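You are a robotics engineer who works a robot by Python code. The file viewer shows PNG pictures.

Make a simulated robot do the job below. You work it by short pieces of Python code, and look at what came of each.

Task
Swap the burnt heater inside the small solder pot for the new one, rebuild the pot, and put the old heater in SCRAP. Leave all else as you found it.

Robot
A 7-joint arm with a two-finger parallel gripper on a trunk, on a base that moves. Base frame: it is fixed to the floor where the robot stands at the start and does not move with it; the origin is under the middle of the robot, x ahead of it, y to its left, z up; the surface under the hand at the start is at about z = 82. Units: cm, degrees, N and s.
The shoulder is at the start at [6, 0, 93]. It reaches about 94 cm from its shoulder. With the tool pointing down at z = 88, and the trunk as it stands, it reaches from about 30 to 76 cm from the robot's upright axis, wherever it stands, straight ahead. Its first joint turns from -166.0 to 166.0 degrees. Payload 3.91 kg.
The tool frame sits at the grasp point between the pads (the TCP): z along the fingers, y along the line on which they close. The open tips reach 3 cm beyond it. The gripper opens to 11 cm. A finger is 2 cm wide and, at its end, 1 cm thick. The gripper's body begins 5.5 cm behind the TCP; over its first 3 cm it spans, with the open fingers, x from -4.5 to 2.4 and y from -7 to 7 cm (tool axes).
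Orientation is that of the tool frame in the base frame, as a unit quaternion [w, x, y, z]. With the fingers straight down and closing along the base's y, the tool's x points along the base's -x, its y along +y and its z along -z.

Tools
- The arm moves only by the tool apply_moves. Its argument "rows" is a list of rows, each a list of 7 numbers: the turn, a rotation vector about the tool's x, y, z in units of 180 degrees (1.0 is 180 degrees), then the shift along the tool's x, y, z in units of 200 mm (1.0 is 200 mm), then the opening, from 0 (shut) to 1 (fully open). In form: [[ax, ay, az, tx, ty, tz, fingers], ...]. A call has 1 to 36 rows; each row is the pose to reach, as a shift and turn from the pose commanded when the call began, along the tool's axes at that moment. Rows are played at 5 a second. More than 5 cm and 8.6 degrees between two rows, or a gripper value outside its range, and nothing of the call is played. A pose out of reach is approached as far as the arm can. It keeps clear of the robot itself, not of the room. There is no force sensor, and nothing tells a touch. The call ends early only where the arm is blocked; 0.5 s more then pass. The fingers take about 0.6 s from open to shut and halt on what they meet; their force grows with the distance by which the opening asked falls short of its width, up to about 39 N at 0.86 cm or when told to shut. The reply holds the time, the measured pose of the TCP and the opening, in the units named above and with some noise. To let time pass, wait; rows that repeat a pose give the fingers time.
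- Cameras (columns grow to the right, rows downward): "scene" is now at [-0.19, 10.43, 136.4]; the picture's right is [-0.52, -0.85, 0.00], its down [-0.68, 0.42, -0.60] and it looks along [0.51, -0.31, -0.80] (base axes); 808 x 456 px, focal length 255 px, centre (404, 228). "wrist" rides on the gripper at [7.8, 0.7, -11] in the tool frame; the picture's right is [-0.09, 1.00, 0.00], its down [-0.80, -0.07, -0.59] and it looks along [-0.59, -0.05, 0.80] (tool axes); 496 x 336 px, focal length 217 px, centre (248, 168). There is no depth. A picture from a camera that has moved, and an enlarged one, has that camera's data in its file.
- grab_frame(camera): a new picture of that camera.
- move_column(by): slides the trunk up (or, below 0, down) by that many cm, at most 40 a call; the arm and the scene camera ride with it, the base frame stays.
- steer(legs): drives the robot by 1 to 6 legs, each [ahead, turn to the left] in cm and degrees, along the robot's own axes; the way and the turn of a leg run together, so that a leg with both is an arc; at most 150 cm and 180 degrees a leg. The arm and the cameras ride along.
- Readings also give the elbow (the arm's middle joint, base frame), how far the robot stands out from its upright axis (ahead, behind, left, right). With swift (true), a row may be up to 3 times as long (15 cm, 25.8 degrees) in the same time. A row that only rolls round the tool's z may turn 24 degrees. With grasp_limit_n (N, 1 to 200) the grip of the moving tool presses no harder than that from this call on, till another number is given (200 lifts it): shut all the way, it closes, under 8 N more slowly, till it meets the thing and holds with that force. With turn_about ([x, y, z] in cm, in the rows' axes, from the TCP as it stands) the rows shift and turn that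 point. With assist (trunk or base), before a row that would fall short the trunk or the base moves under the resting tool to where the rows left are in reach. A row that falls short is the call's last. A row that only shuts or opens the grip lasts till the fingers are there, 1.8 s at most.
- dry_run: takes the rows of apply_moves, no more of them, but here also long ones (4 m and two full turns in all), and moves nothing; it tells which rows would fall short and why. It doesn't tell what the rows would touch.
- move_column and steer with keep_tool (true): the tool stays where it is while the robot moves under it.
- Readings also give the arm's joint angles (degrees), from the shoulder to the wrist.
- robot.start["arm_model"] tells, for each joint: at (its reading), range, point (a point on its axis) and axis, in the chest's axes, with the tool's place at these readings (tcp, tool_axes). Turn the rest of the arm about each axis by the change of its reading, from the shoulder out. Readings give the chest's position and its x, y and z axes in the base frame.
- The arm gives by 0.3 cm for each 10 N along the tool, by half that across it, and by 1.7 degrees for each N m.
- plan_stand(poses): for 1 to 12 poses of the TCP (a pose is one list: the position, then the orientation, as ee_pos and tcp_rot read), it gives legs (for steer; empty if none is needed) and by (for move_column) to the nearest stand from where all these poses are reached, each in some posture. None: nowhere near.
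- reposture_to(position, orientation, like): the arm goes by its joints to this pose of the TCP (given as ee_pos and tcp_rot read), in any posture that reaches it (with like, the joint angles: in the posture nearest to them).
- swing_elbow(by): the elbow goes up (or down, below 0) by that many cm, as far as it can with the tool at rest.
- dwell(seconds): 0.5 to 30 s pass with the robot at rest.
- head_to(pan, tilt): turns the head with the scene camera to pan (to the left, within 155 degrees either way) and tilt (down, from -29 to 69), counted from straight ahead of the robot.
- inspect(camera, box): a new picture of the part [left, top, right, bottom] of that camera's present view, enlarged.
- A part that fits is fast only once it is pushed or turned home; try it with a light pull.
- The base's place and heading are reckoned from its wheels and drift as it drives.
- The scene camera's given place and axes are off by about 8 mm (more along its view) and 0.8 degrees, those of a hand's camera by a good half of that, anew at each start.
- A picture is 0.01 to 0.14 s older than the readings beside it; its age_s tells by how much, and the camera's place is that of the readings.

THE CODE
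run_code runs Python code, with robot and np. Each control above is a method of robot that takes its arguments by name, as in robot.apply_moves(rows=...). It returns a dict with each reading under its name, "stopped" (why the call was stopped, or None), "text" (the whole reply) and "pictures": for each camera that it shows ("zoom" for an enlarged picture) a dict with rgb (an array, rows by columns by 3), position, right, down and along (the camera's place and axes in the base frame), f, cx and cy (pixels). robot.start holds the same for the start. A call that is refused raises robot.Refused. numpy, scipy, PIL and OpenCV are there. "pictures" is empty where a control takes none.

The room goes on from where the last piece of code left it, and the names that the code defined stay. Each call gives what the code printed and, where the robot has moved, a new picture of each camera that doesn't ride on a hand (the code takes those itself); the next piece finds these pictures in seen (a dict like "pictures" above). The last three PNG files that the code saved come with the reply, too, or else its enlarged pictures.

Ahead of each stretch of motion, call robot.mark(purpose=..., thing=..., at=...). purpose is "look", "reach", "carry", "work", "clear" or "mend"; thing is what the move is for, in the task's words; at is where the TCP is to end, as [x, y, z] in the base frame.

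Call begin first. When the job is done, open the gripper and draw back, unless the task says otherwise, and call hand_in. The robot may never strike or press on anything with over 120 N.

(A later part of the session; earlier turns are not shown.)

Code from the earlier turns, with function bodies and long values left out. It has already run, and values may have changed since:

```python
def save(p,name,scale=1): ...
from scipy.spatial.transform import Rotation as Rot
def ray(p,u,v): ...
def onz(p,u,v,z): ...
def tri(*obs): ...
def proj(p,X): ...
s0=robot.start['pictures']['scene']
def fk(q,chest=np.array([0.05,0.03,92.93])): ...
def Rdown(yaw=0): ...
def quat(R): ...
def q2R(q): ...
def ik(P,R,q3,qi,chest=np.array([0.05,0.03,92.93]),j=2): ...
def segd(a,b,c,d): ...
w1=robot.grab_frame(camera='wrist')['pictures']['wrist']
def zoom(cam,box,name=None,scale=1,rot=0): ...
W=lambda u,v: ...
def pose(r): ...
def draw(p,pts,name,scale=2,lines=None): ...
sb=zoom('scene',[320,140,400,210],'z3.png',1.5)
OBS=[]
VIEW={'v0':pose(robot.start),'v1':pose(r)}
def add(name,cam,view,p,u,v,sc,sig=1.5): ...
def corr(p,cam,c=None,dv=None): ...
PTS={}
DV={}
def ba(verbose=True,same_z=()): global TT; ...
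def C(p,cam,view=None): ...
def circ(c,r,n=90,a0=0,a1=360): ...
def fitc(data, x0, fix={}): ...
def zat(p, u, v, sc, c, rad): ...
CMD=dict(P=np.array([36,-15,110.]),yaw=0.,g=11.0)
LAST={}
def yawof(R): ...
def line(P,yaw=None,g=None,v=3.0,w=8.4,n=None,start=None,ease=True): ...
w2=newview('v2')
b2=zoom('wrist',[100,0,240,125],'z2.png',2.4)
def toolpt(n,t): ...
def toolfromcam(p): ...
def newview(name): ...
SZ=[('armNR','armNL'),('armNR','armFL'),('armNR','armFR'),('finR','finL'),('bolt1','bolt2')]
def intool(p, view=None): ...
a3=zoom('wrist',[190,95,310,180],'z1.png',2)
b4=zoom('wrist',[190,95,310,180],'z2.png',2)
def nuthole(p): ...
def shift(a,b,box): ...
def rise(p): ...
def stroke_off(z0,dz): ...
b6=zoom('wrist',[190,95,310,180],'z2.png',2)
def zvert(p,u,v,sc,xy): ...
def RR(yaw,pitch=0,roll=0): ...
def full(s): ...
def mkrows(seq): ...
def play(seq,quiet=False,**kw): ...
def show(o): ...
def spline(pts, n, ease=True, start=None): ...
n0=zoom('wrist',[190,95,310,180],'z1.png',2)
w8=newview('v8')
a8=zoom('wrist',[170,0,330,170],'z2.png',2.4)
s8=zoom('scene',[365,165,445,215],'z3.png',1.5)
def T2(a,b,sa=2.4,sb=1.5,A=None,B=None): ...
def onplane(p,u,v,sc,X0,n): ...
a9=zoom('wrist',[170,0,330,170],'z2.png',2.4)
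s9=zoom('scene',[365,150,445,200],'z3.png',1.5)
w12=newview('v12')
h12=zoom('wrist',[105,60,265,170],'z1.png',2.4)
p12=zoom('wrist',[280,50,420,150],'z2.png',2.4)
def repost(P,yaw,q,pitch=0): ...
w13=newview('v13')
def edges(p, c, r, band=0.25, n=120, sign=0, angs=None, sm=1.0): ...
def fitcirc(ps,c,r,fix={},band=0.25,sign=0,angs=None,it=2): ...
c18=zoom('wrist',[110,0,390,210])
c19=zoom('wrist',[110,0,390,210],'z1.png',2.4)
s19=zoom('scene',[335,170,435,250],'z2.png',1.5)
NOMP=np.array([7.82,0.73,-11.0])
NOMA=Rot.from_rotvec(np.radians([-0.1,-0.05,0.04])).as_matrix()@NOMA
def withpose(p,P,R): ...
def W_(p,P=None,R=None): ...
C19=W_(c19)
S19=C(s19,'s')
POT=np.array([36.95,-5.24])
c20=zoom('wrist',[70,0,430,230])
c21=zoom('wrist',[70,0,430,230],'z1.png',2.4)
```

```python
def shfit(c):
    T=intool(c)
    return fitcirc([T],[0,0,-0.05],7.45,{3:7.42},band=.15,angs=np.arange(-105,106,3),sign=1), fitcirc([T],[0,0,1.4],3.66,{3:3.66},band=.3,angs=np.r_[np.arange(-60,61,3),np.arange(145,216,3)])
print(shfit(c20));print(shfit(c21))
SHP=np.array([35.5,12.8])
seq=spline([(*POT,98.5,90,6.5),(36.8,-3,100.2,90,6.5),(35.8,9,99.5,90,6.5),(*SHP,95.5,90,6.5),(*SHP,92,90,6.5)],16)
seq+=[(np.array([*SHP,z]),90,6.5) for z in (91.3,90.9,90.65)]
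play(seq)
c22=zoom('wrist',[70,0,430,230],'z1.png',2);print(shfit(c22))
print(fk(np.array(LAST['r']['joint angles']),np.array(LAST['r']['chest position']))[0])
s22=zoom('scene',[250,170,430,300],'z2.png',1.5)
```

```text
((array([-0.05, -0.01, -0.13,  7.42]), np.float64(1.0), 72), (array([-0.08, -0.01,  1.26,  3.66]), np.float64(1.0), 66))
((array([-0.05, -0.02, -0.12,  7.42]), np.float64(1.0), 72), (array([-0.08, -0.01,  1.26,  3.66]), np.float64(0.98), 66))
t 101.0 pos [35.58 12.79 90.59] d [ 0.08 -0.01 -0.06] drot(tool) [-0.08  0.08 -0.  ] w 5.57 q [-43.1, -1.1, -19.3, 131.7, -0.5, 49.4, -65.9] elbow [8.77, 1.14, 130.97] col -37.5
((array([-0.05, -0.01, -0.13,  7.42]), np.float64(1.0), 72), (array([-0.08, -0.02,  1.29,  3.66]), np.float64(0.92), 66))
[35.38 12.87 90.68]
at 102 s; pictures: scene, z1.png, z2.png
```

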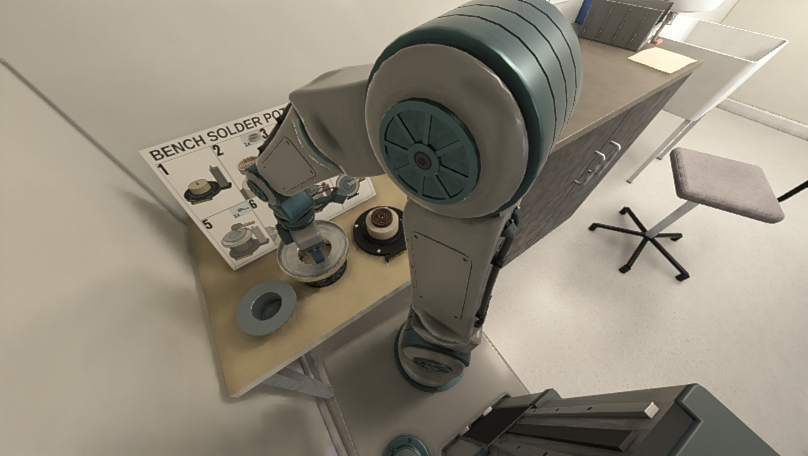

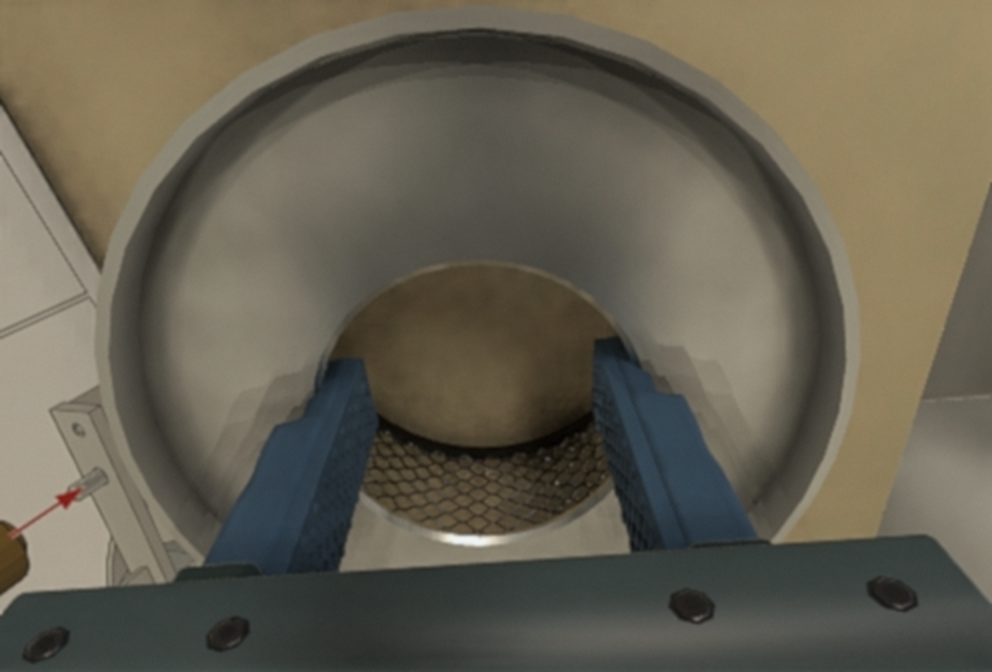

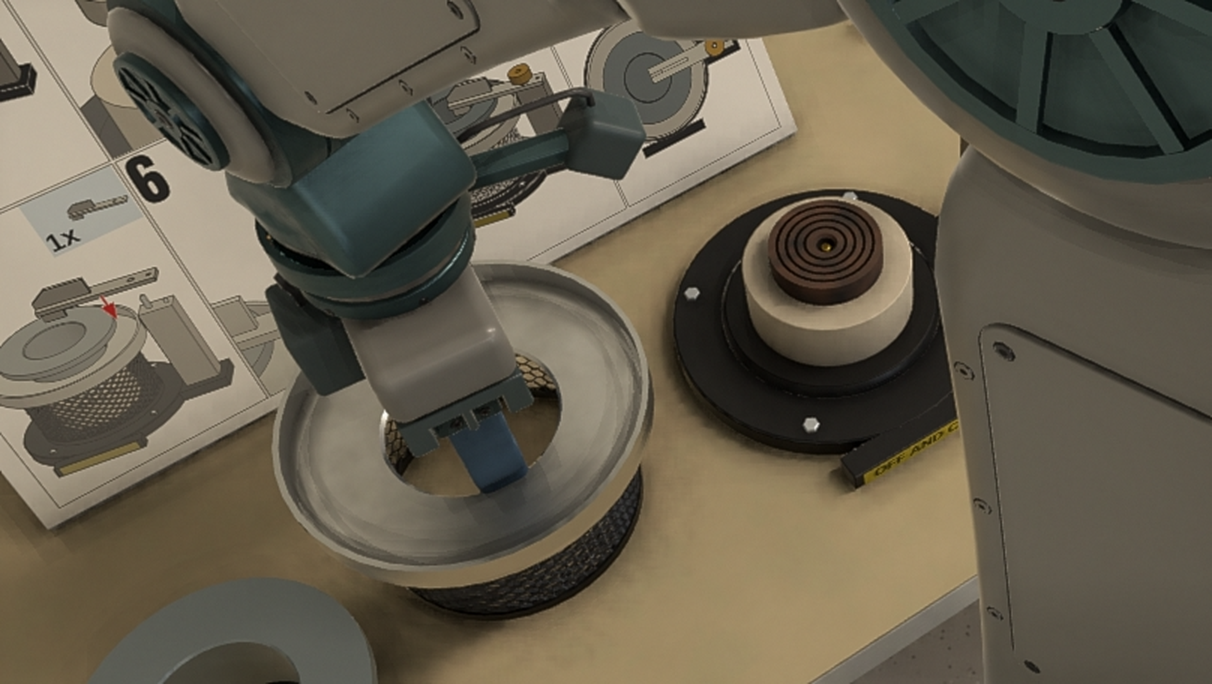

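```python
S22=C(s22,'s')
print('heater bottom',zat(S22,826,305,1.5,POT,2.78),'pedestal',fitcirc([S22],[*POT,86.8],4.15,{2:86.8},angs=np.arange(100,260,4)))
S0=C(seen['scene'],'s')
for uv in [(520,207),(417,127)]: print(uv,onz(S0,*uv,82.15))
play([(np.array([*SHP,90.5]),90,6.5)])
robot.mark(purpose='clear',thing='mesh shroud of the solder pot',at=[*SHP,96])
play([(CMD['P'],90,4.0)],quiet=True)
c23=zoom('wrist',[70,0,430,230]);print(shfit(c23))
robot.mark(purpose='reach',thing='burnt heater',at=[*POT,90.1])
play(spline([(*SHP,95.5,90,4.0),(36,7,97.8,85,5.5),(36.8,-3.5,96.5,75,7.5),(*POT,94.5,72,7.5)],10))
c24=zoom('wrist',[160,40,340,180],'z1.png',2.4);P24=(CMD['P'].copy(),RR(72))
s24=zoom('scene',[335,180,435,260],'z2.png',1.5)
```

```text
heater bottom [34.54 -3.86 86.95] pedestal (array([36.98, -5.27, 86.8 ,  4.18]), np.float64(0.93), 41)
(520, 207) [ 23.5  -43.86  82.15]
(417, 127) [ 73.89 -40.37  82.15]
t 104.1 pos [35.58 12.79 90.59] d [ 0.08 -0.01  0.09] drot(tool) [-0.08  0.08 -0.  ] w 5.57 q [-43.1, -1.0, -19.4, 131.7, -0.5, 49.4, -65.9] elbow [9.03, 0.95, 131.35] col -37.5
((array([-0.04, -0.02, -0.28,  7.42]), np.float64(1.0), 72), (array([-0.06, -0.04,  1.12,  3.66]), np.float64(0.69), 65))
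t 107.5 pos [37.04 -5.23 94.48] d [ 0.09  0.01 -0.02] drot(tool) [-0.21 -0.29 -0.02] w 7.5 q [-31.4, -6.8, -38.4, 129.0, -4.7, 56.6, -76.2] elbow [5.85, -2.92, 131.0] col -37.5
at 108 s; pictures: scene, z1.png, z2.png
```

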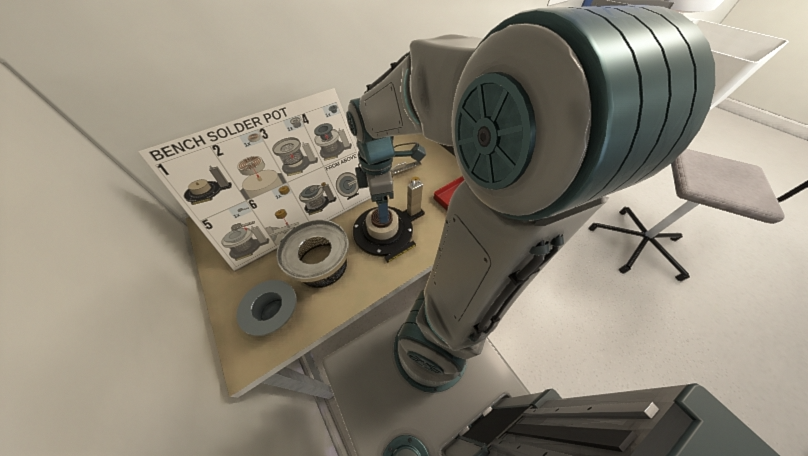

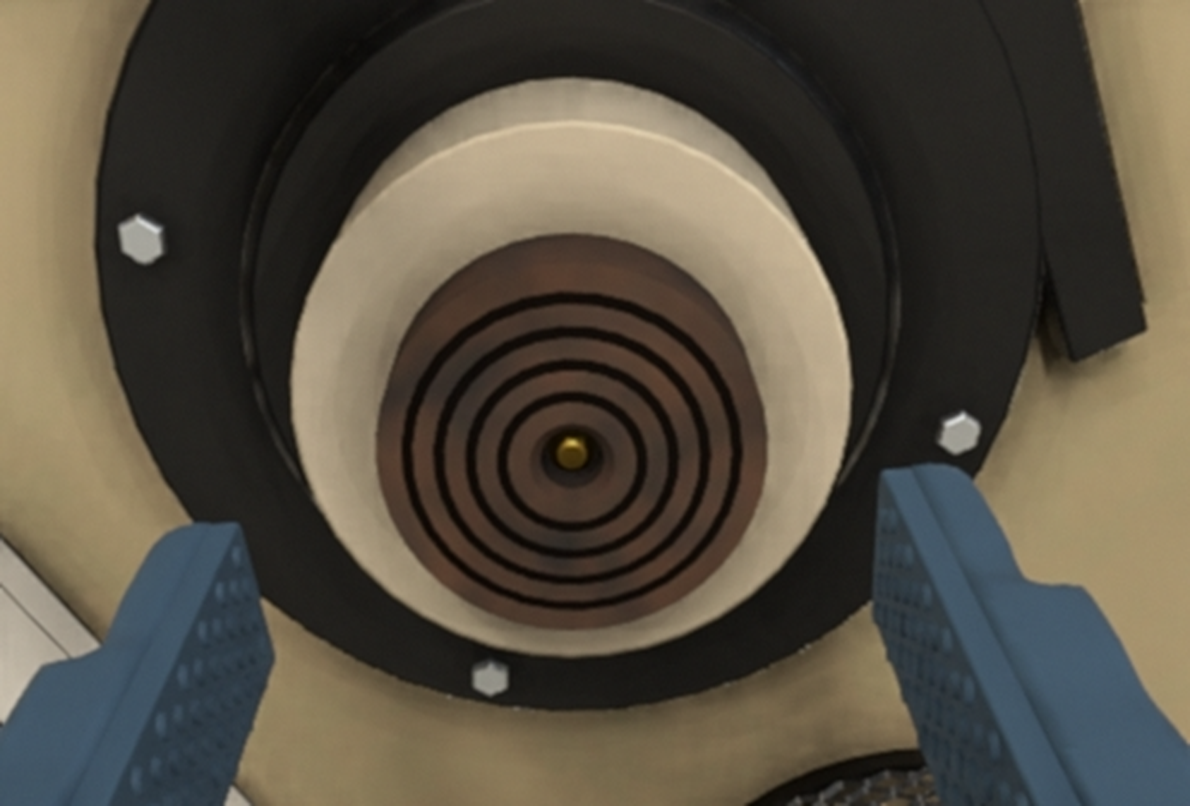

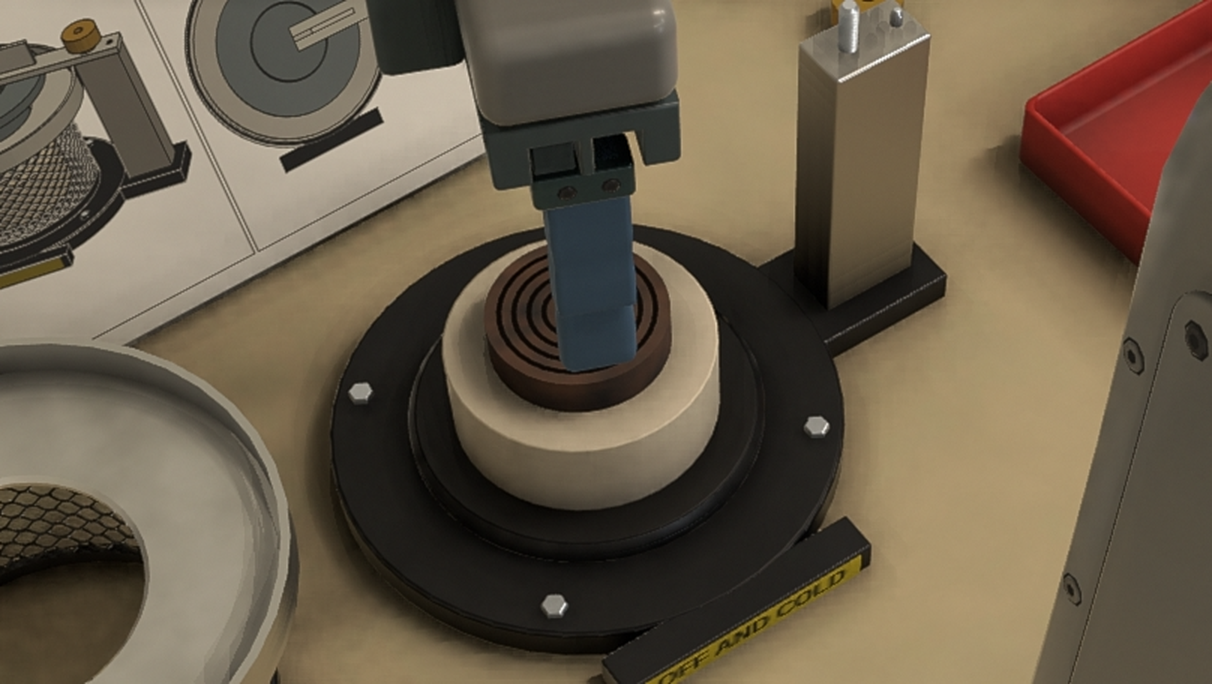

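```python
C24=W_(c24);S24=C(s24,'s')
print('pedestal',fitcirc([C24],[*POT,86.8],4.18,{2:86.8},band=.15,angs=np.arange(-60,200,4)),fitcirc([C24,S24],[*POT,86.8],4.18,band=.15))
print('ring',fitcirc([C24,S24],[*POT,88.35],2.35,band=.12,sign=1))
print('edge',fitcirc([C24],[*POT,88.35],2.75,{2:88.35},band=.15,angs=np.arange(-20,170,4)))
print('pin',onz(C24,571.5/2.4,453.5/2.4,87.96))
VIEW['v24']=P24
for n,uv in dict(bolt3=(142,239),bolt1=(959,433),bolt4=(490,678),pin=(571,453)).items(): add(n,'w','v24',withpose(c24,*P24),*uv,2.4,2)
add('bolt4','s','v24',s24,360,393,1.5,2)
play(line([*POT,90.15],g=7.0,n=4),quiet=True)
play([(CMD['P'],72,0)])
c25=zoom('wrist',[160,60,340,200],'z1.png',2)
robot.mark(purpose='carry',thing='burnt heater',at=[35,-30.7,85.9])
play(spline([(*POT,93.0,72,0)],4))
c26=zoom('wrist',[160,60,340,200],'z2.png',2)
s26=zoom('scene',[335,180,435,260],'z3.png',1.5)
```

```text
pedestal (array([36.91, -5.15, 86.8 ,  4.25]), np.float64(1.0), 66) (array([36.88, -5.21, 86.99,  4.19]), np.float64(0.95), 233)
ring (array([36.88, -5.18, 88.39,  2.41]), np.float64(0.96), 227)
edge (array([36.89, -5.18, 88.35,  2.79]), np.float64(1.0), 49)
pin [36.9  -5.17 87.96]
t 110.2 pos [36.98 -5.22 90.11] d [ 0.03  0.02 -0.04] drot(tool) [-0.09 -0.07 -0.02] w 5.48 q [-30.7, -1.9, -39.7, 133.3, -1.5, 48.2, -80.0] elbow [8.63, -1.46, 131.21] col -37.5
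t 111.4 pos [36.99 -5.11 93.03] d [0.04 0.13 0.03] drot(tool) [-0.09 -0.07 -0.02] w 5.48 q [-30.7, -5.5, -38.2, 130.6, -4.1, 53.8, -77.0] elbow [6.7, -2.43, 131.17] col -37.5
at 111 s; pictures: scene, z1.png, z2.png, z3.png
```

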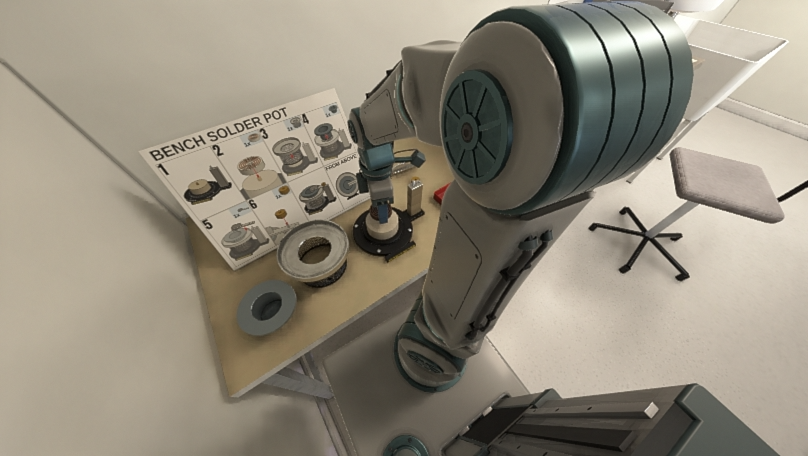

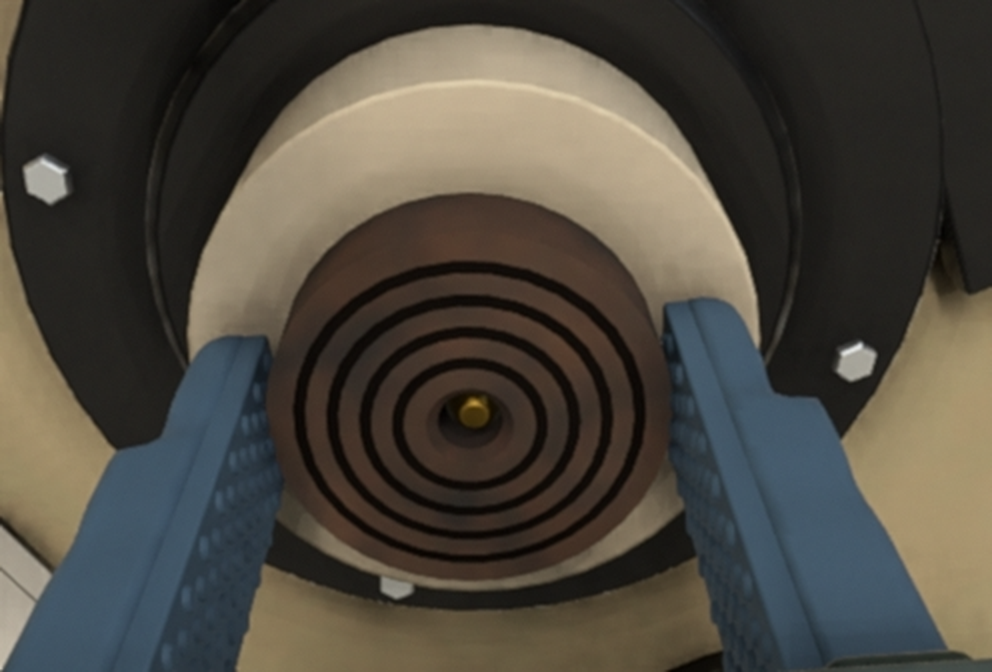

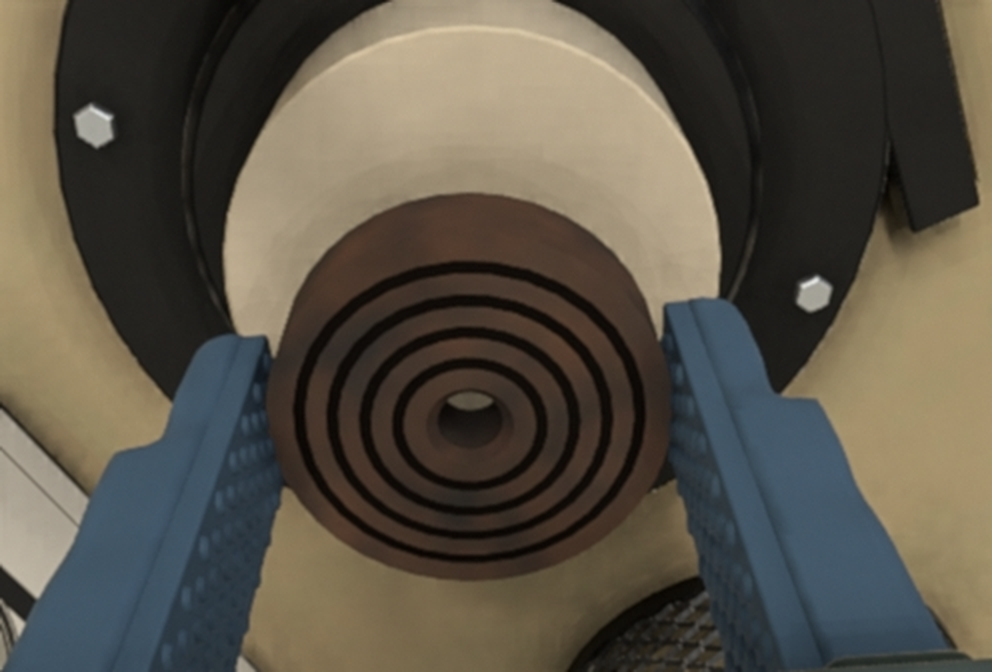

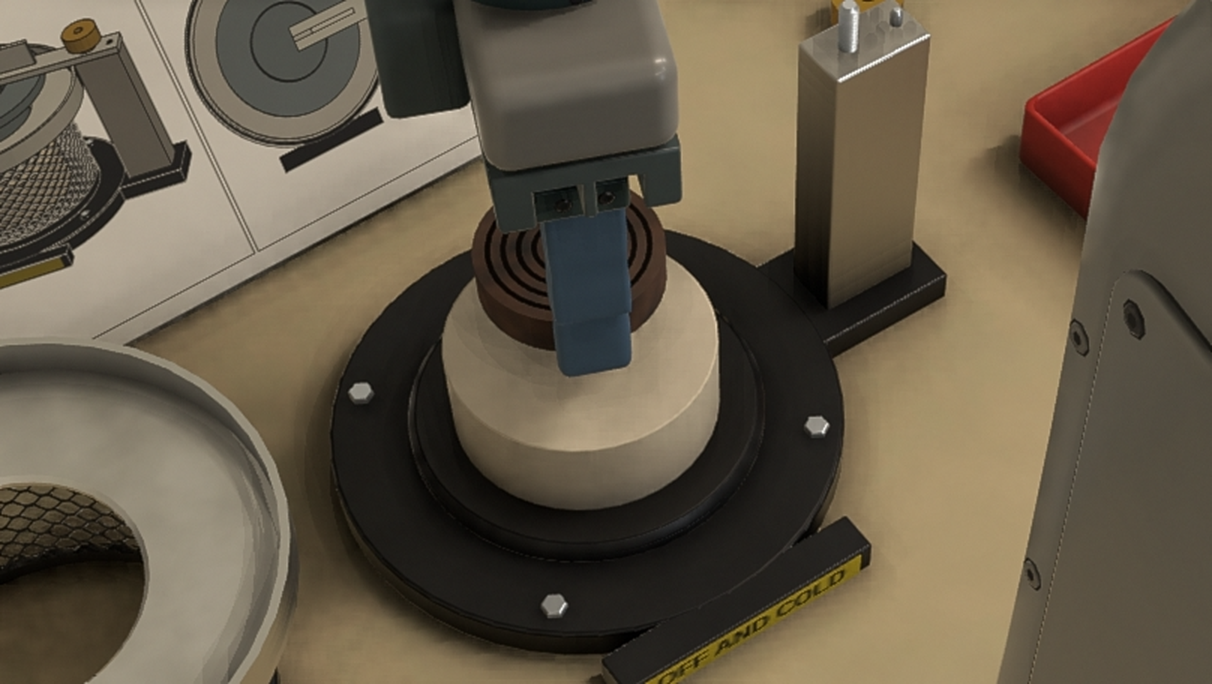

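```python
ba(verbose=False,same_z=SZ+[('postNR','postFL'),('bolt2','bolt3'),('bolt2','bolt4')])
print({n:PTS[n] for n in ('pin','bolt1','bolt2','bolt3','bolt4','heater','stud','dowel')},np.mean([PTS['bolt%d'%i] for i in (1,2,3,4)],0))
print('old heater in tool',fitcirc([intool(c25)],[0,0,1.78],2.41,{3:2.41},band=.12,sign=1))
X=np.array([PTS[n] for n in ('pC6','pFootA','pHole6','pL56','pL67','pNut6','pNutA','shBR')]);c0=X.mean(0);nS=np.linalg.svd(X-c0)[2][2];print(nS,(X-c0)@nS)
S1=C(s0,'s')
SH={n:onplane(S1,*uv,1,c0,nS) for n,uv in dict(TR=(334,87.5),TL=(138,151),BL=(234,270.5)).items()};SH['BR']=PTS['shBR'];print(SH)
H12=W_(h12,*VIEW['v12']);print('sheet foot',onz(H12,195/2.4,556/2.4,82.2),onz(H12,1020/2.4,448/2.4,82.2))
print('ring',fitcirc([H12,C(sb,'s')],PTS['heater'],2.41,band=.12,sign=1))
W12=W_(w12,*VIEW['v12']);print('bench back edge',onz(W12,75/2.4,0,82.1),onz(W12,335/2.4,500/2.4,82.1))
print('nut parked',onz(W12,605/2.4,50/2.4,83.7))
```

```text
{'pin': array([36.9 , -5.18, 88.05]), 'bolt1': array([31.03, -0.87, 83.41]), 'bolt2': array([ 32.56, -11.1 ,  83.41]), 'bolt3': array([42.74, -9.54, 83.41]), 'bolt4': array([41.22,  0.65, 83.41]), 'heater': array([ 63.45, -13.62,  84.42]), 'stud': array([ 37.53, -14.99,  95.44]), 'dowel': array([ 37.6 , -16.76,  94.24])} [36.89 -5.21 83.41]
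old heater in tool (array([-0.08, -0.01,  1.78,  2.41]), np.float64(1.0), 121)
[-0.86 -0.09  0.51] [ 0.04 -0.03 -0.03 -0.04  0.02  0.02 -0.06  0.08]
{'TR': array([ 64.5 ,  -8.2 , 108.24]), 'TL': array([ 59.99,  33.44, 108.24]), 'BL': array([44.85, 31.79, 82.35]), 'BR': array([49.44, -9.78, 82.65])}
sheet foot [68.47 -7.74 82.2 ] [49.66 -9.82 82.2 ]
ring (array([ 63.34, -13.59,  84.55,   2.42]), np.float64(0.85), 189)
bench back edge [ 73.91 -25.77  82.1 ] [72.65  9.66 82.1 ]
nut parked [ 48.03 -23.12  83.7 ]
at 111 s; pictures: none, as the robot has not moved
```

```python
POT=np.array([36.89,-5.19])
OLDP=np.array([47.0,-31.0])
robot.mark(purpose='carry',thing='burnt heater',at=[*OLDP,85.4])
seq=spline([(40.5,-7,97.5,70,0),(45.5,-14.5,97.5,65,0),(47,-27,93,55,0),(*OLDP,87,52,0)],14)
seq+=[(np.array([*OLDP,z]),52,0) for z in (86.1,85.6,85.35)]
print(robot.dry_run(rows=mkrows(seq))['text'])
play(seq)
robot.mark(purpose='clear',thing='burnt heater',at=[*OLDP,92])
play([(CMD['P'],52,7.2)])
c27=zoom('wrist',[160,60,340,200],'z1.png',2)
print('old heater in tool',fitcirc([intool(c27)],[0,0,1.78],2.41,{3:2.41},band=.12,sign=1))
play(spline([(*OLDP,90,55,7.2),(50,-28,96,68,7.2)],6))
w28=robot.grab_frame(camera='wrist')['pictures']['wrist'];save(w28,'w.png',2)
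def clear(q,ch=np.array([0.05,0.03,92.93])):
    p,R,pts=fk(q,ch)
    a=np.linspace(0,1,25)
    Sg=np.array([(SH['BR']*(1-s)+SH['TR']*s)*(1-t)+(SH['BL']*(1-s)+SH['TL']*s)*t for s in a for t in a])
    def sd(A,B):
        L=A+(B-A)*a[:,None];return round(float(np.linalg.norm(L[:,None]-Sg[None],axis=2).min()),1)
    return dict(upper=sd(pts[1],pts[3]),fore=sd(pts[4],pts[5]),wrist=sd(pts[5],p-R[:,2]*6)),pts[3].round(0)
for q3 in (-40,-20,0,20):
  for P in ([63.3,-17,96],[63.4,-13.6,86]):
    q,e=ik(np.array(P),RR(95,-16),q3,np.array([10,45,0,80,10,60,-120.]),j=2);print(q3,P,q.round(0),round(e,2),clear(q))
```

```text
every row is in reach
t 115.3 pos [ 46.84 -31.12  85.43] d [-0.16 -0.12  0.08] drot(tool) [-0.16 -0.2  -0.21] w 5.48 q [6.3, 35.1, -42.7, 99.5, 28.0, 56.7, -111.9] elbow [29.71, -5.06, 122.61] col -37.5
t 115.8 pos [ 46.84 -31.11  85.42] d [-0.16 -0.11  0.07] drot(tool) [-0.16 -0.2  -0.21] w 7.19 q [6.3, 35.1, -42.6, 99.5, 28.0, 56.7, -111.9] elbow [29.71, -5.06, 122.61] col -37.5
old heater in tool (array([-0.07, -0.08,  2.09,  2.41]), np.float64(1.0), 121)
t 117.4 pos [ 50.04 -28.04  96.14] d [ 0.04 -0.04  0.14] drot(tool) [-0.16  0.03 -0.24] w 7.19 q [2.4, 28.2, -42.3, 89.4, 19.8, 70.1, -116.3] elbow [26.3, -3.36, 125.0] col -37.5
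-40 [63.3, -17, 96] [   1.   44.  -40.   63.   39.   91. -133.] 0.0 ({'upper': 30.0, 'fore': 14.8, 'wrist': 10.4}, array([ 35.,  -3., 118.]))
-40 [63.4, -13.6, 86] [  -4.   48.  -40.   76.   43.   79. -137.] 0.0 ({'upper': 27.5, 'fore': 8.5, 'wrist': 9.4}, array([ 36.,  -0., 116.]))
-20 [63.3, -17, 96] [  11.   41.  -20.   63.   26.   87. -126.] 0.0 ({'upper': 32.7, 'fore': 15.6, 'wrist': 10.4}, array([ 33.,  -6., 119.]))
-20 [63.4, -13.6, 86] [   6.   43.  -20.   76.   29.   73. -128.] 0.0 ({'upper': 30.4, 'fore': 9.6, 'wrist': 9.4}, array([ 34.,  -5., 118.]))
0 [63.3, -17, 96] [  21.   39.   -0.   64.   14.   84. -119.] 0.0 ({'upper': 34.5, 'fore': 16.0, 'wrist': 10.4}, array([ 31., -10., 120.]))
0 [63.4, -13.6, 86] [  18.   42.   -0.   76.   16.   69. -120.] 0.0 ({'upper': 32.5, 'fore': 10.2, 'wrist': 9.4}, array([ 33.,  -9., 119.]))
20 [63.3, -17, 96] [  32.   41.   20.   64.    2.   83. -111.] 0.0 ({'upper': 35.7, 'fore': 16.2, 'wrist': 10.4}, array([ 30., -13., 119.]))
20 [63.4, -13.6, 86] [  30.   43.   20.   76.    2.   68. -110.] 0.0 ({'upper': 33.8, 'fore': 10.7, 'wrist': 9.4}, array([ 31., -13., 118.]))
at 117 s; pictures: scene, z1.png, w.png
```

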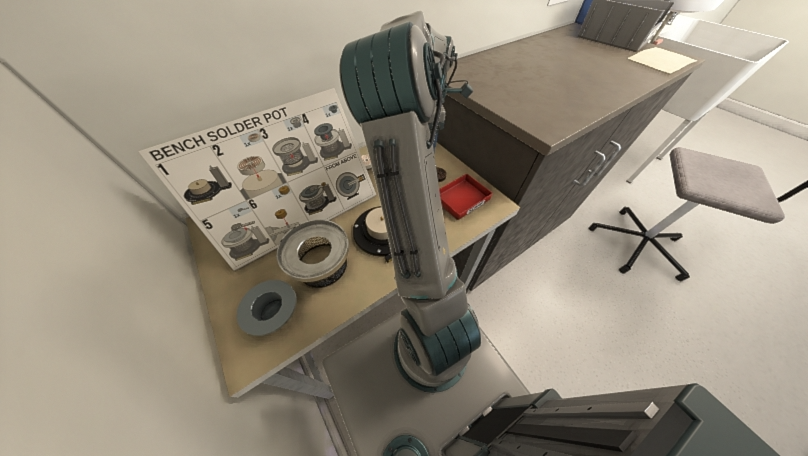

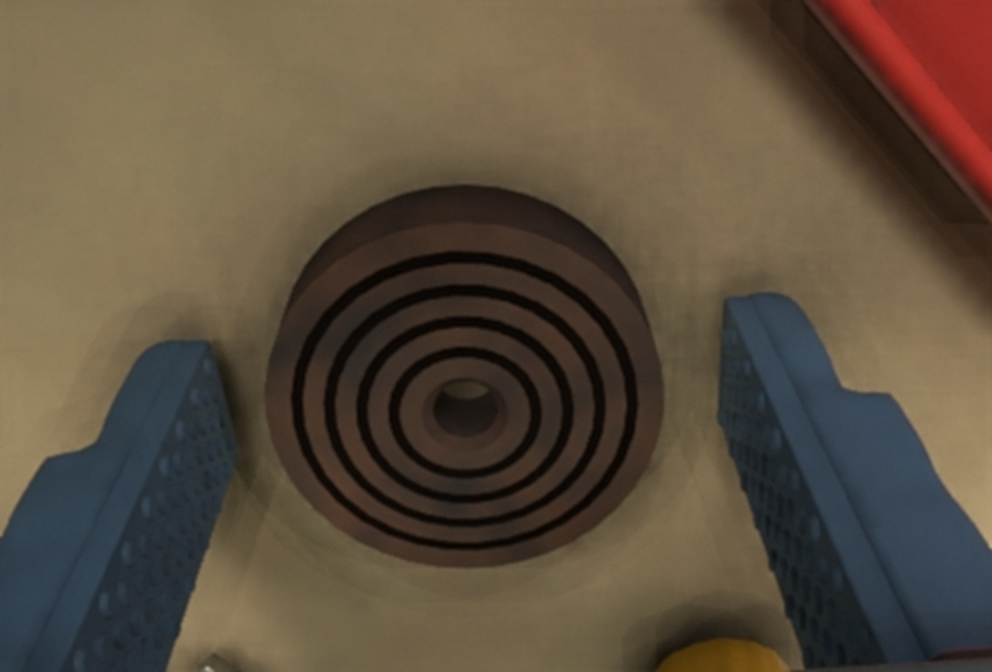

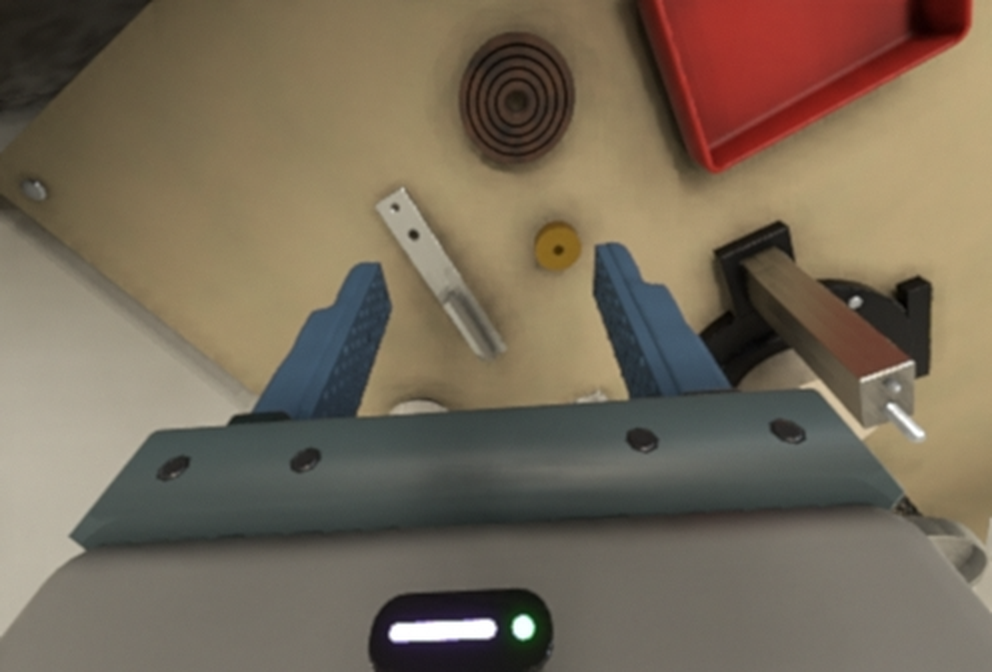

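```python
qa=np.array(LAST['r']['joint angles'])
PRE=np.array([63.7,-17.0,94.5])
qb,e=ik(PRE,RR(95,-20),15,np.array([30,45,15,70,5,70,-112.]),j=2);print(qb,e)
for s in np.linspace(0,1,6): q=qa+(qb-qa)*s;p,R,pts=fk(q);print(p,clear(q))
q,e=ik(np.array([63.4,-14.4,86.1]),RR(95,-20),15,qb,j=2);print(q,clear(q))
robot.mark(purpose='reach',thing='new heater',at=[63.4,-14.4,86.1])
repost(PRE,95,qb,pitch=-20)
c29=zoom('wrist',[160,40,340,180],'z1.png',2.4);P29=(CMD['P'].copy(),RR(95,-20))
w29=robot.grab_frame(camera='wrist')['pictures']['wrist'];save(w29,'w.png',2)
s29=zoom('scene',[310,70,450,190],'z2.png',1.5)
```

```text
[  30.19   42.52   15.     62.44    8.27   84.17 -114.74] 1.3109513474773848e-12
[ 50.09 -27.92  96.04] ({'upper': 40.8, 'fore': 25.7, 'wrist': 21.2}, array([ 26.,  -3., 125.]))
[ 53.67 -25.42  94.45] ({'upper': 38.9, 'fore': 21.9, 'wrist': 17.7}, array([ 28.,  -5., 124.]))
[ 56.81 -22.87  93.27] ({'upper': 37.3, 'fore': 18.9, 'wrist': 14.8}, array([ 29.,  -7., 122.]))
[ 59.53 -20.45  92.77] ({'upper': 36.0, 'fore': 16.9, 'wrist': 12.8}, array([ 30.,  -9., 121.]))
[ 61.83 -18.41  93.14] ({'upper': 35.0, 'fore': 16.1, 'wrist': 11.6}, array([ 31., -11., 120.]))
[ 63.7 -17.   94.5] ({'upper': 34.3, 'fore': 16.5, 'wrist': 11.0}, array([ 31., -13., 118.]))
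[  29.     44.28   15.     73.55    8.47   71.16 -115.74] ({'upper': 33.1, 'fore': 12.5, 'wrist': 10.6}, array([ 32., -13., 118.]))
t 119.6 pos [ 63.7  -16.98  94.53] d [0.   0.02 0.03] drot(tool) [ 0.1  -0.04  0.21] w 7.19 q [30.3, 42.6, 15.3, 62.3, 8.0, 84.2, -114.4] elbow [31.06, -13.5, 118.31] col -37.5
at 120 s; pictures: scene, z1.png, w.png, z2.png
```

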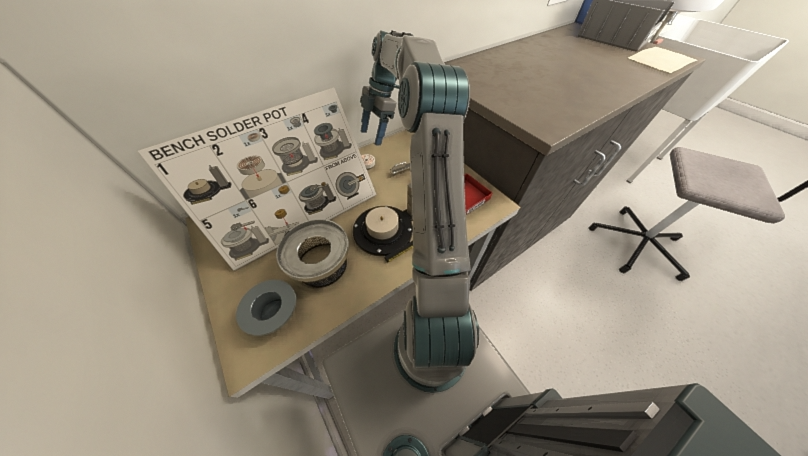

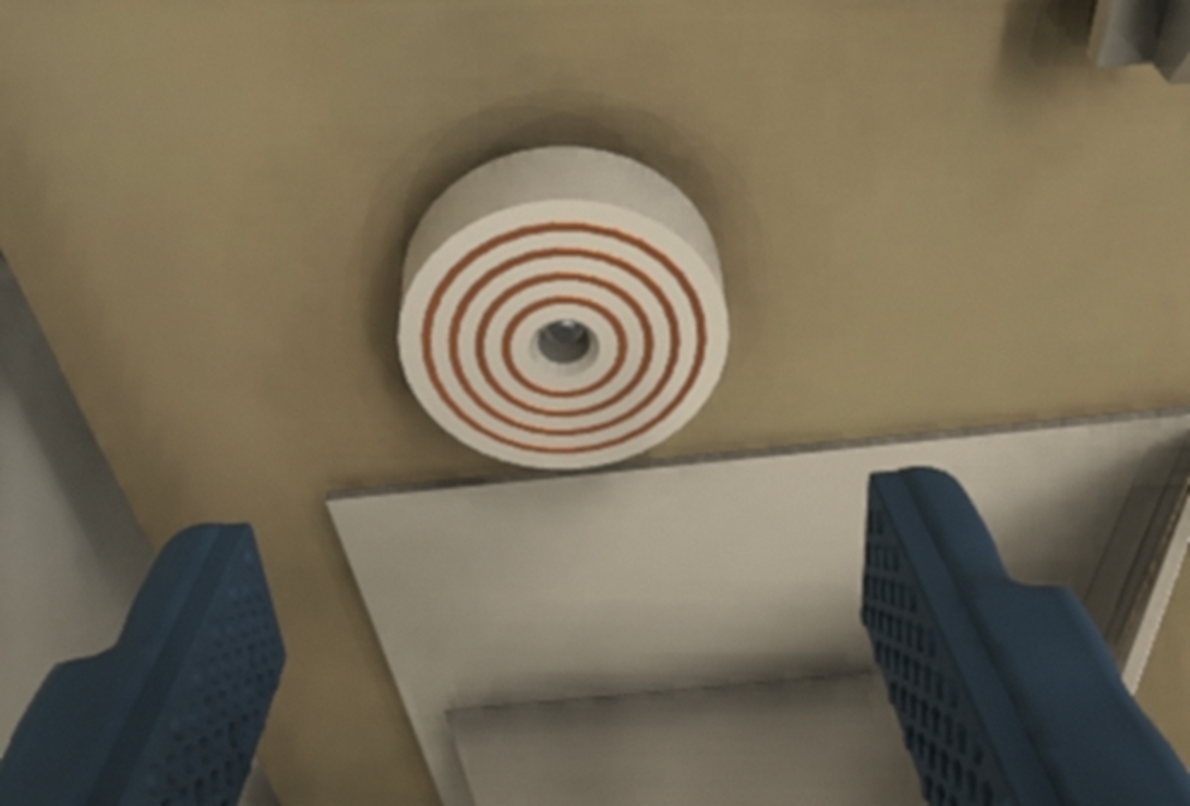

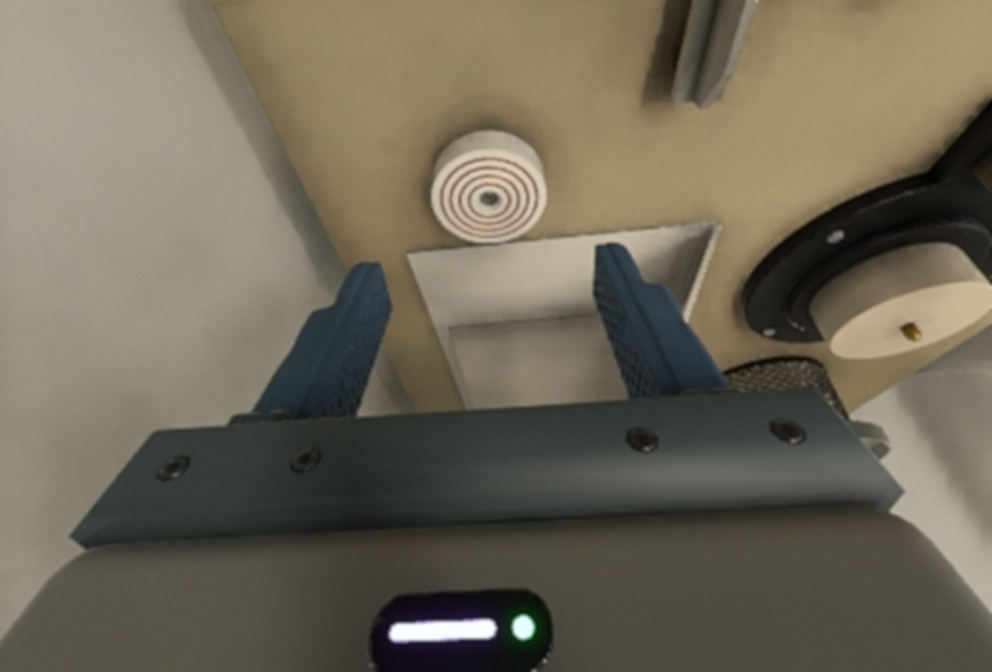

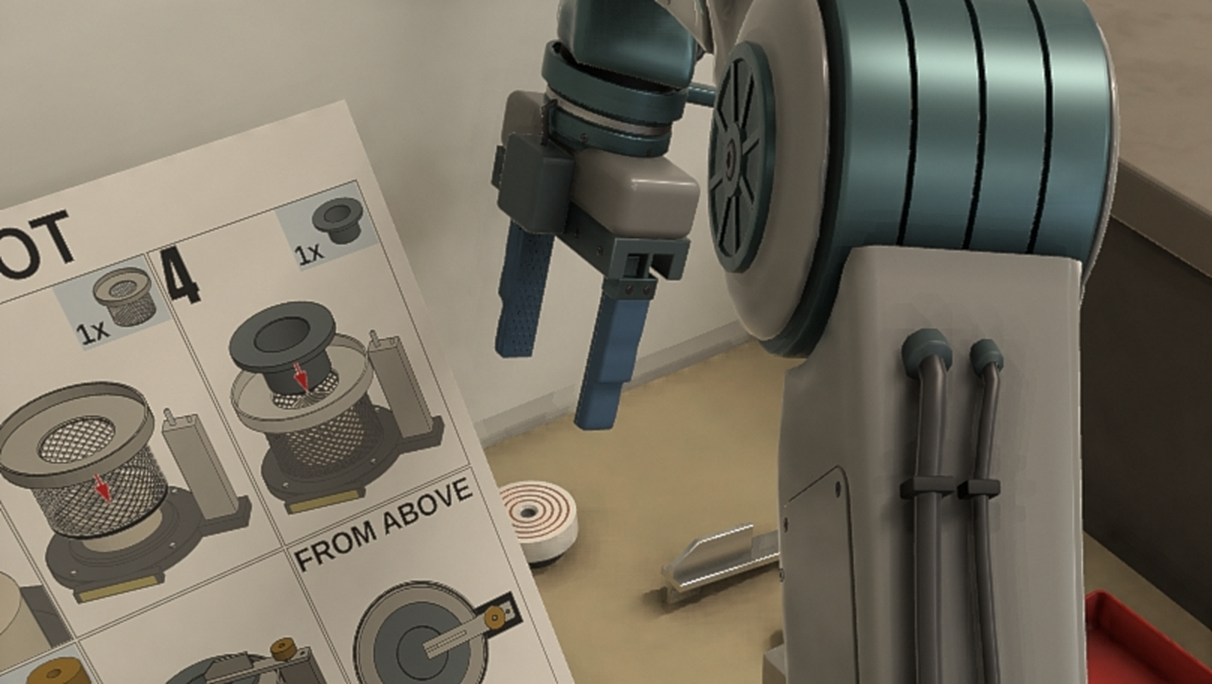

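```python
C29=W_(c29);S29=C(s29,'s')
print('ring single',fitcirc([C29],[63.4,-13.6,84.5],2.41,{3:2.41},band=.12,sign=1))
print('ring multi',fitcirc([C29,H12,C(sb,'s')],[63.4,-13.6,84.5],2.41,band=.12,sign=1))
print('ring 2',fitcirc([C29,C(sb,'s')],[63.4,-13.6,84.5],2.41,band=.12,sign=1))
x,_,_=fitcirc([C29],[63.4,-13.6,84.5],2.41,{3:2.41},band=.12,sign=1)
print('bottom edge',zat(C29,563,146,2.4,x[:2],2.79),'top edge',zat(C29,563,199,2.4,x[:2],2.79))
print('old: bottom edge',zat(C24,571,234,2.4,POT,2.79))
pz=zoom('scene',[362,200,402,230],'z2.png',1.3)
pw2=zoom('wrist',[435,150,475,180],'z3.png',1.5)
draw(C29,[],'z1.png',2.4,[circ(x[:3],2.41),circ(x[:3],2.79),circ(x[:3]-[0,0,1.45],2.79)])
```

```text
ring single (array([ 63.44, -13.5 ,  84.6 ,   2.41]), np.float64(1.0), 121)
ring multi (array([ 63.35, -13.58,  84.53,   2.41]), np.float64(0.76), 237)
ring 2 (array([ 63.41, -13.5 ,  84.53,   2.43]), np.float64(0.83), 164)
bottom edge [ 63.4  -16.29  83.18] top edge [ 63.44 -16.29  84.58]
old: bottom edge [35.79 -7.75 87.05]
at 120 s; pictures: z2.png, z3.png, z1.png
```

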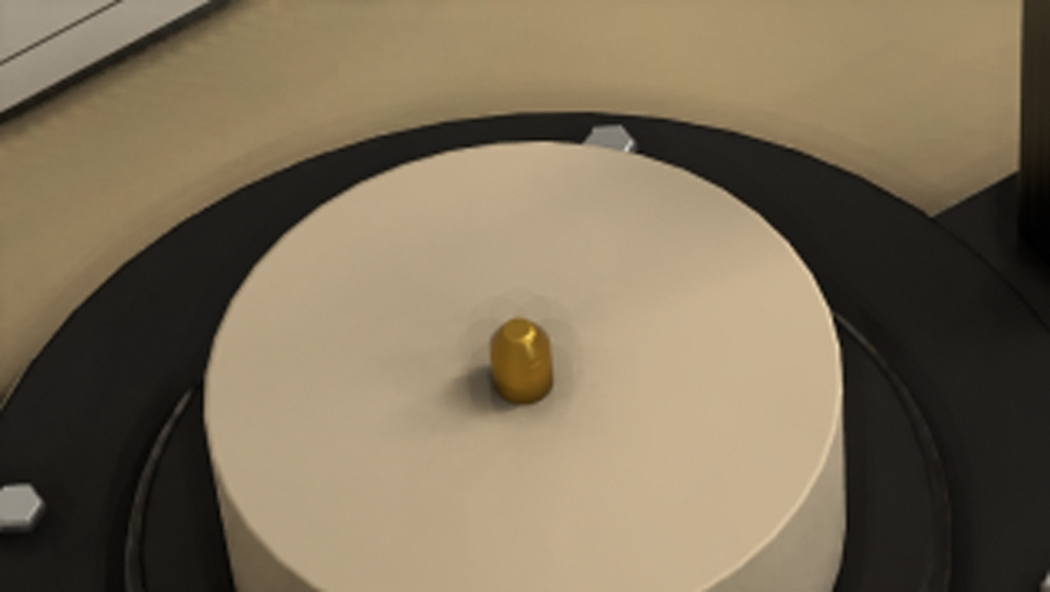

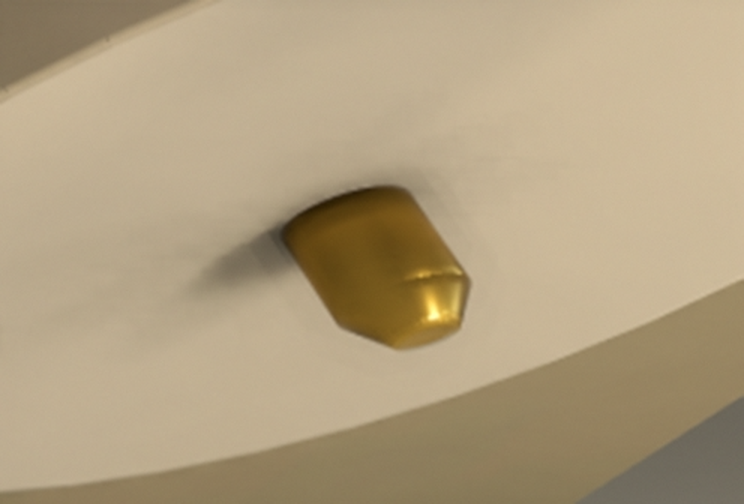

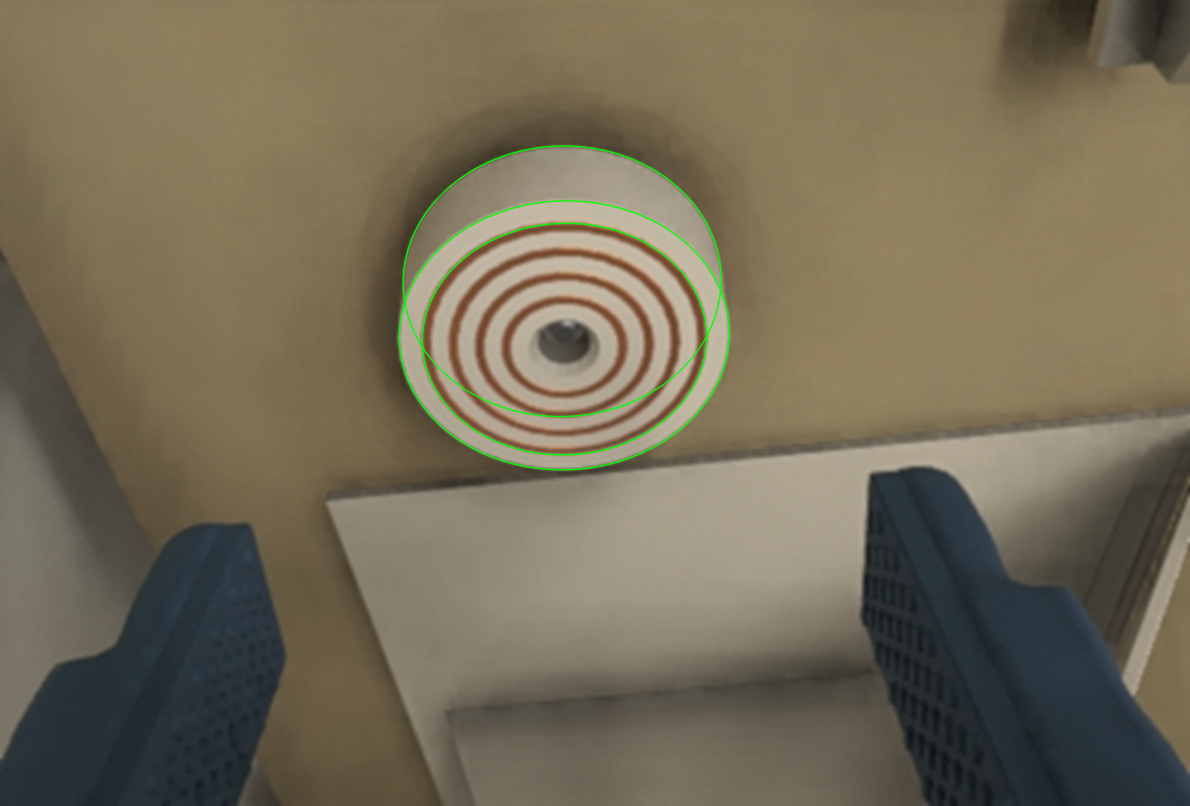

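```python
Rg=RR(95,-20);HN=np.array([63.42,-13.51,84.57])
G=np.array([*HN[:2],84.1])-2.53*Rg[:,2];print(G,G+Rg@[1,0,3],G+Rg@[-1,0,3])
play(spline([(*(G+[0.05,-0.5,2.5]),95,7.0),(*G,95,6.8)],7))
c30=zoom('wrist',[160,60,340,200])
x30=fitcirc([W_(c30)],HN,2.41,{3:2.41},band=.12,sign=1);print(x30)
play([(CMD['P'],95,0)])
c31=zoom('wrist',[160,60,340,200],'z1.png',2)
print(fitcirc([W_(c31)],HN,2.41,{3:2.41},band=.12,sign=1))
robot.mark(purpose='carry',thing='new heater',at=[36,-5.5,90])
play(spline([(*(G+[0,0,2.0]),95,0),(*(G+[-0.5,-2.5,6.5]),95,0)],7))
c32=zoom('wrist',[160,60,340,200],'z2.png',2)
x32=fitcirc([W_(c32)],HN+CMD['P']-G,2.41,{3:2.41},band=.12,sign=1);print(x32,x32[0][:3]-CMD['P']+G)
s32=zoom('scene',[310,70,450,190],'z3.png',1.5)
```

```text
[ 63.5  -14.37  86.48] [ 63.49 -14.29  83.32] [ 63.32 -12.41  84.  ]
t 121.7 pos [ 63.47 -14.39  86.54] d [-0.03 -0.02  0.06] drot(tool) [ 0.1  -0.04  0.21] w 6.78 q [29.3, 44.3, 15.6, 73.0, 8.0, 71.6, -115.1] elbow [31.65, -13.53, 117.68] col -37.5
(array([ 63.48, -13.49,  84.57,   2.41]), np.float64(1.0), 121)
t 122.7 pos [ 63.43 -14.36  86.52] d [-0.07  0.01  0.04] drot(tool) [0.01 0.03 0.23] w 5.27 q [29.3, 44.2, 15.6, 73.2, 8.0, 71.6, -115.0] elbow [31.69, -13.26, 117.5] col -37.5
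(array([ 63.43, -13.52,  84.59,   2.41]), np.float64(1.0), 121)
t 124.5 pos [ 62.74 -16.88  92.94] d [-0.26 -0.01 -0.04] drot(tool) [0.09 0.12 0.21] w 5.27 q [31.3, 41.6, 15.8, 66.8, 7.9, 80.9, -115.2] elbow [30.25, -13.5, 118.86] col -37.5
(array([ 62.94, -16.02,  91.09,   2.41]), np.float64(1.0), 121) [ 63.44 -13.52  84.59]
at 125 s; pictures: scene, z1.png, z2.png, z3.png
```

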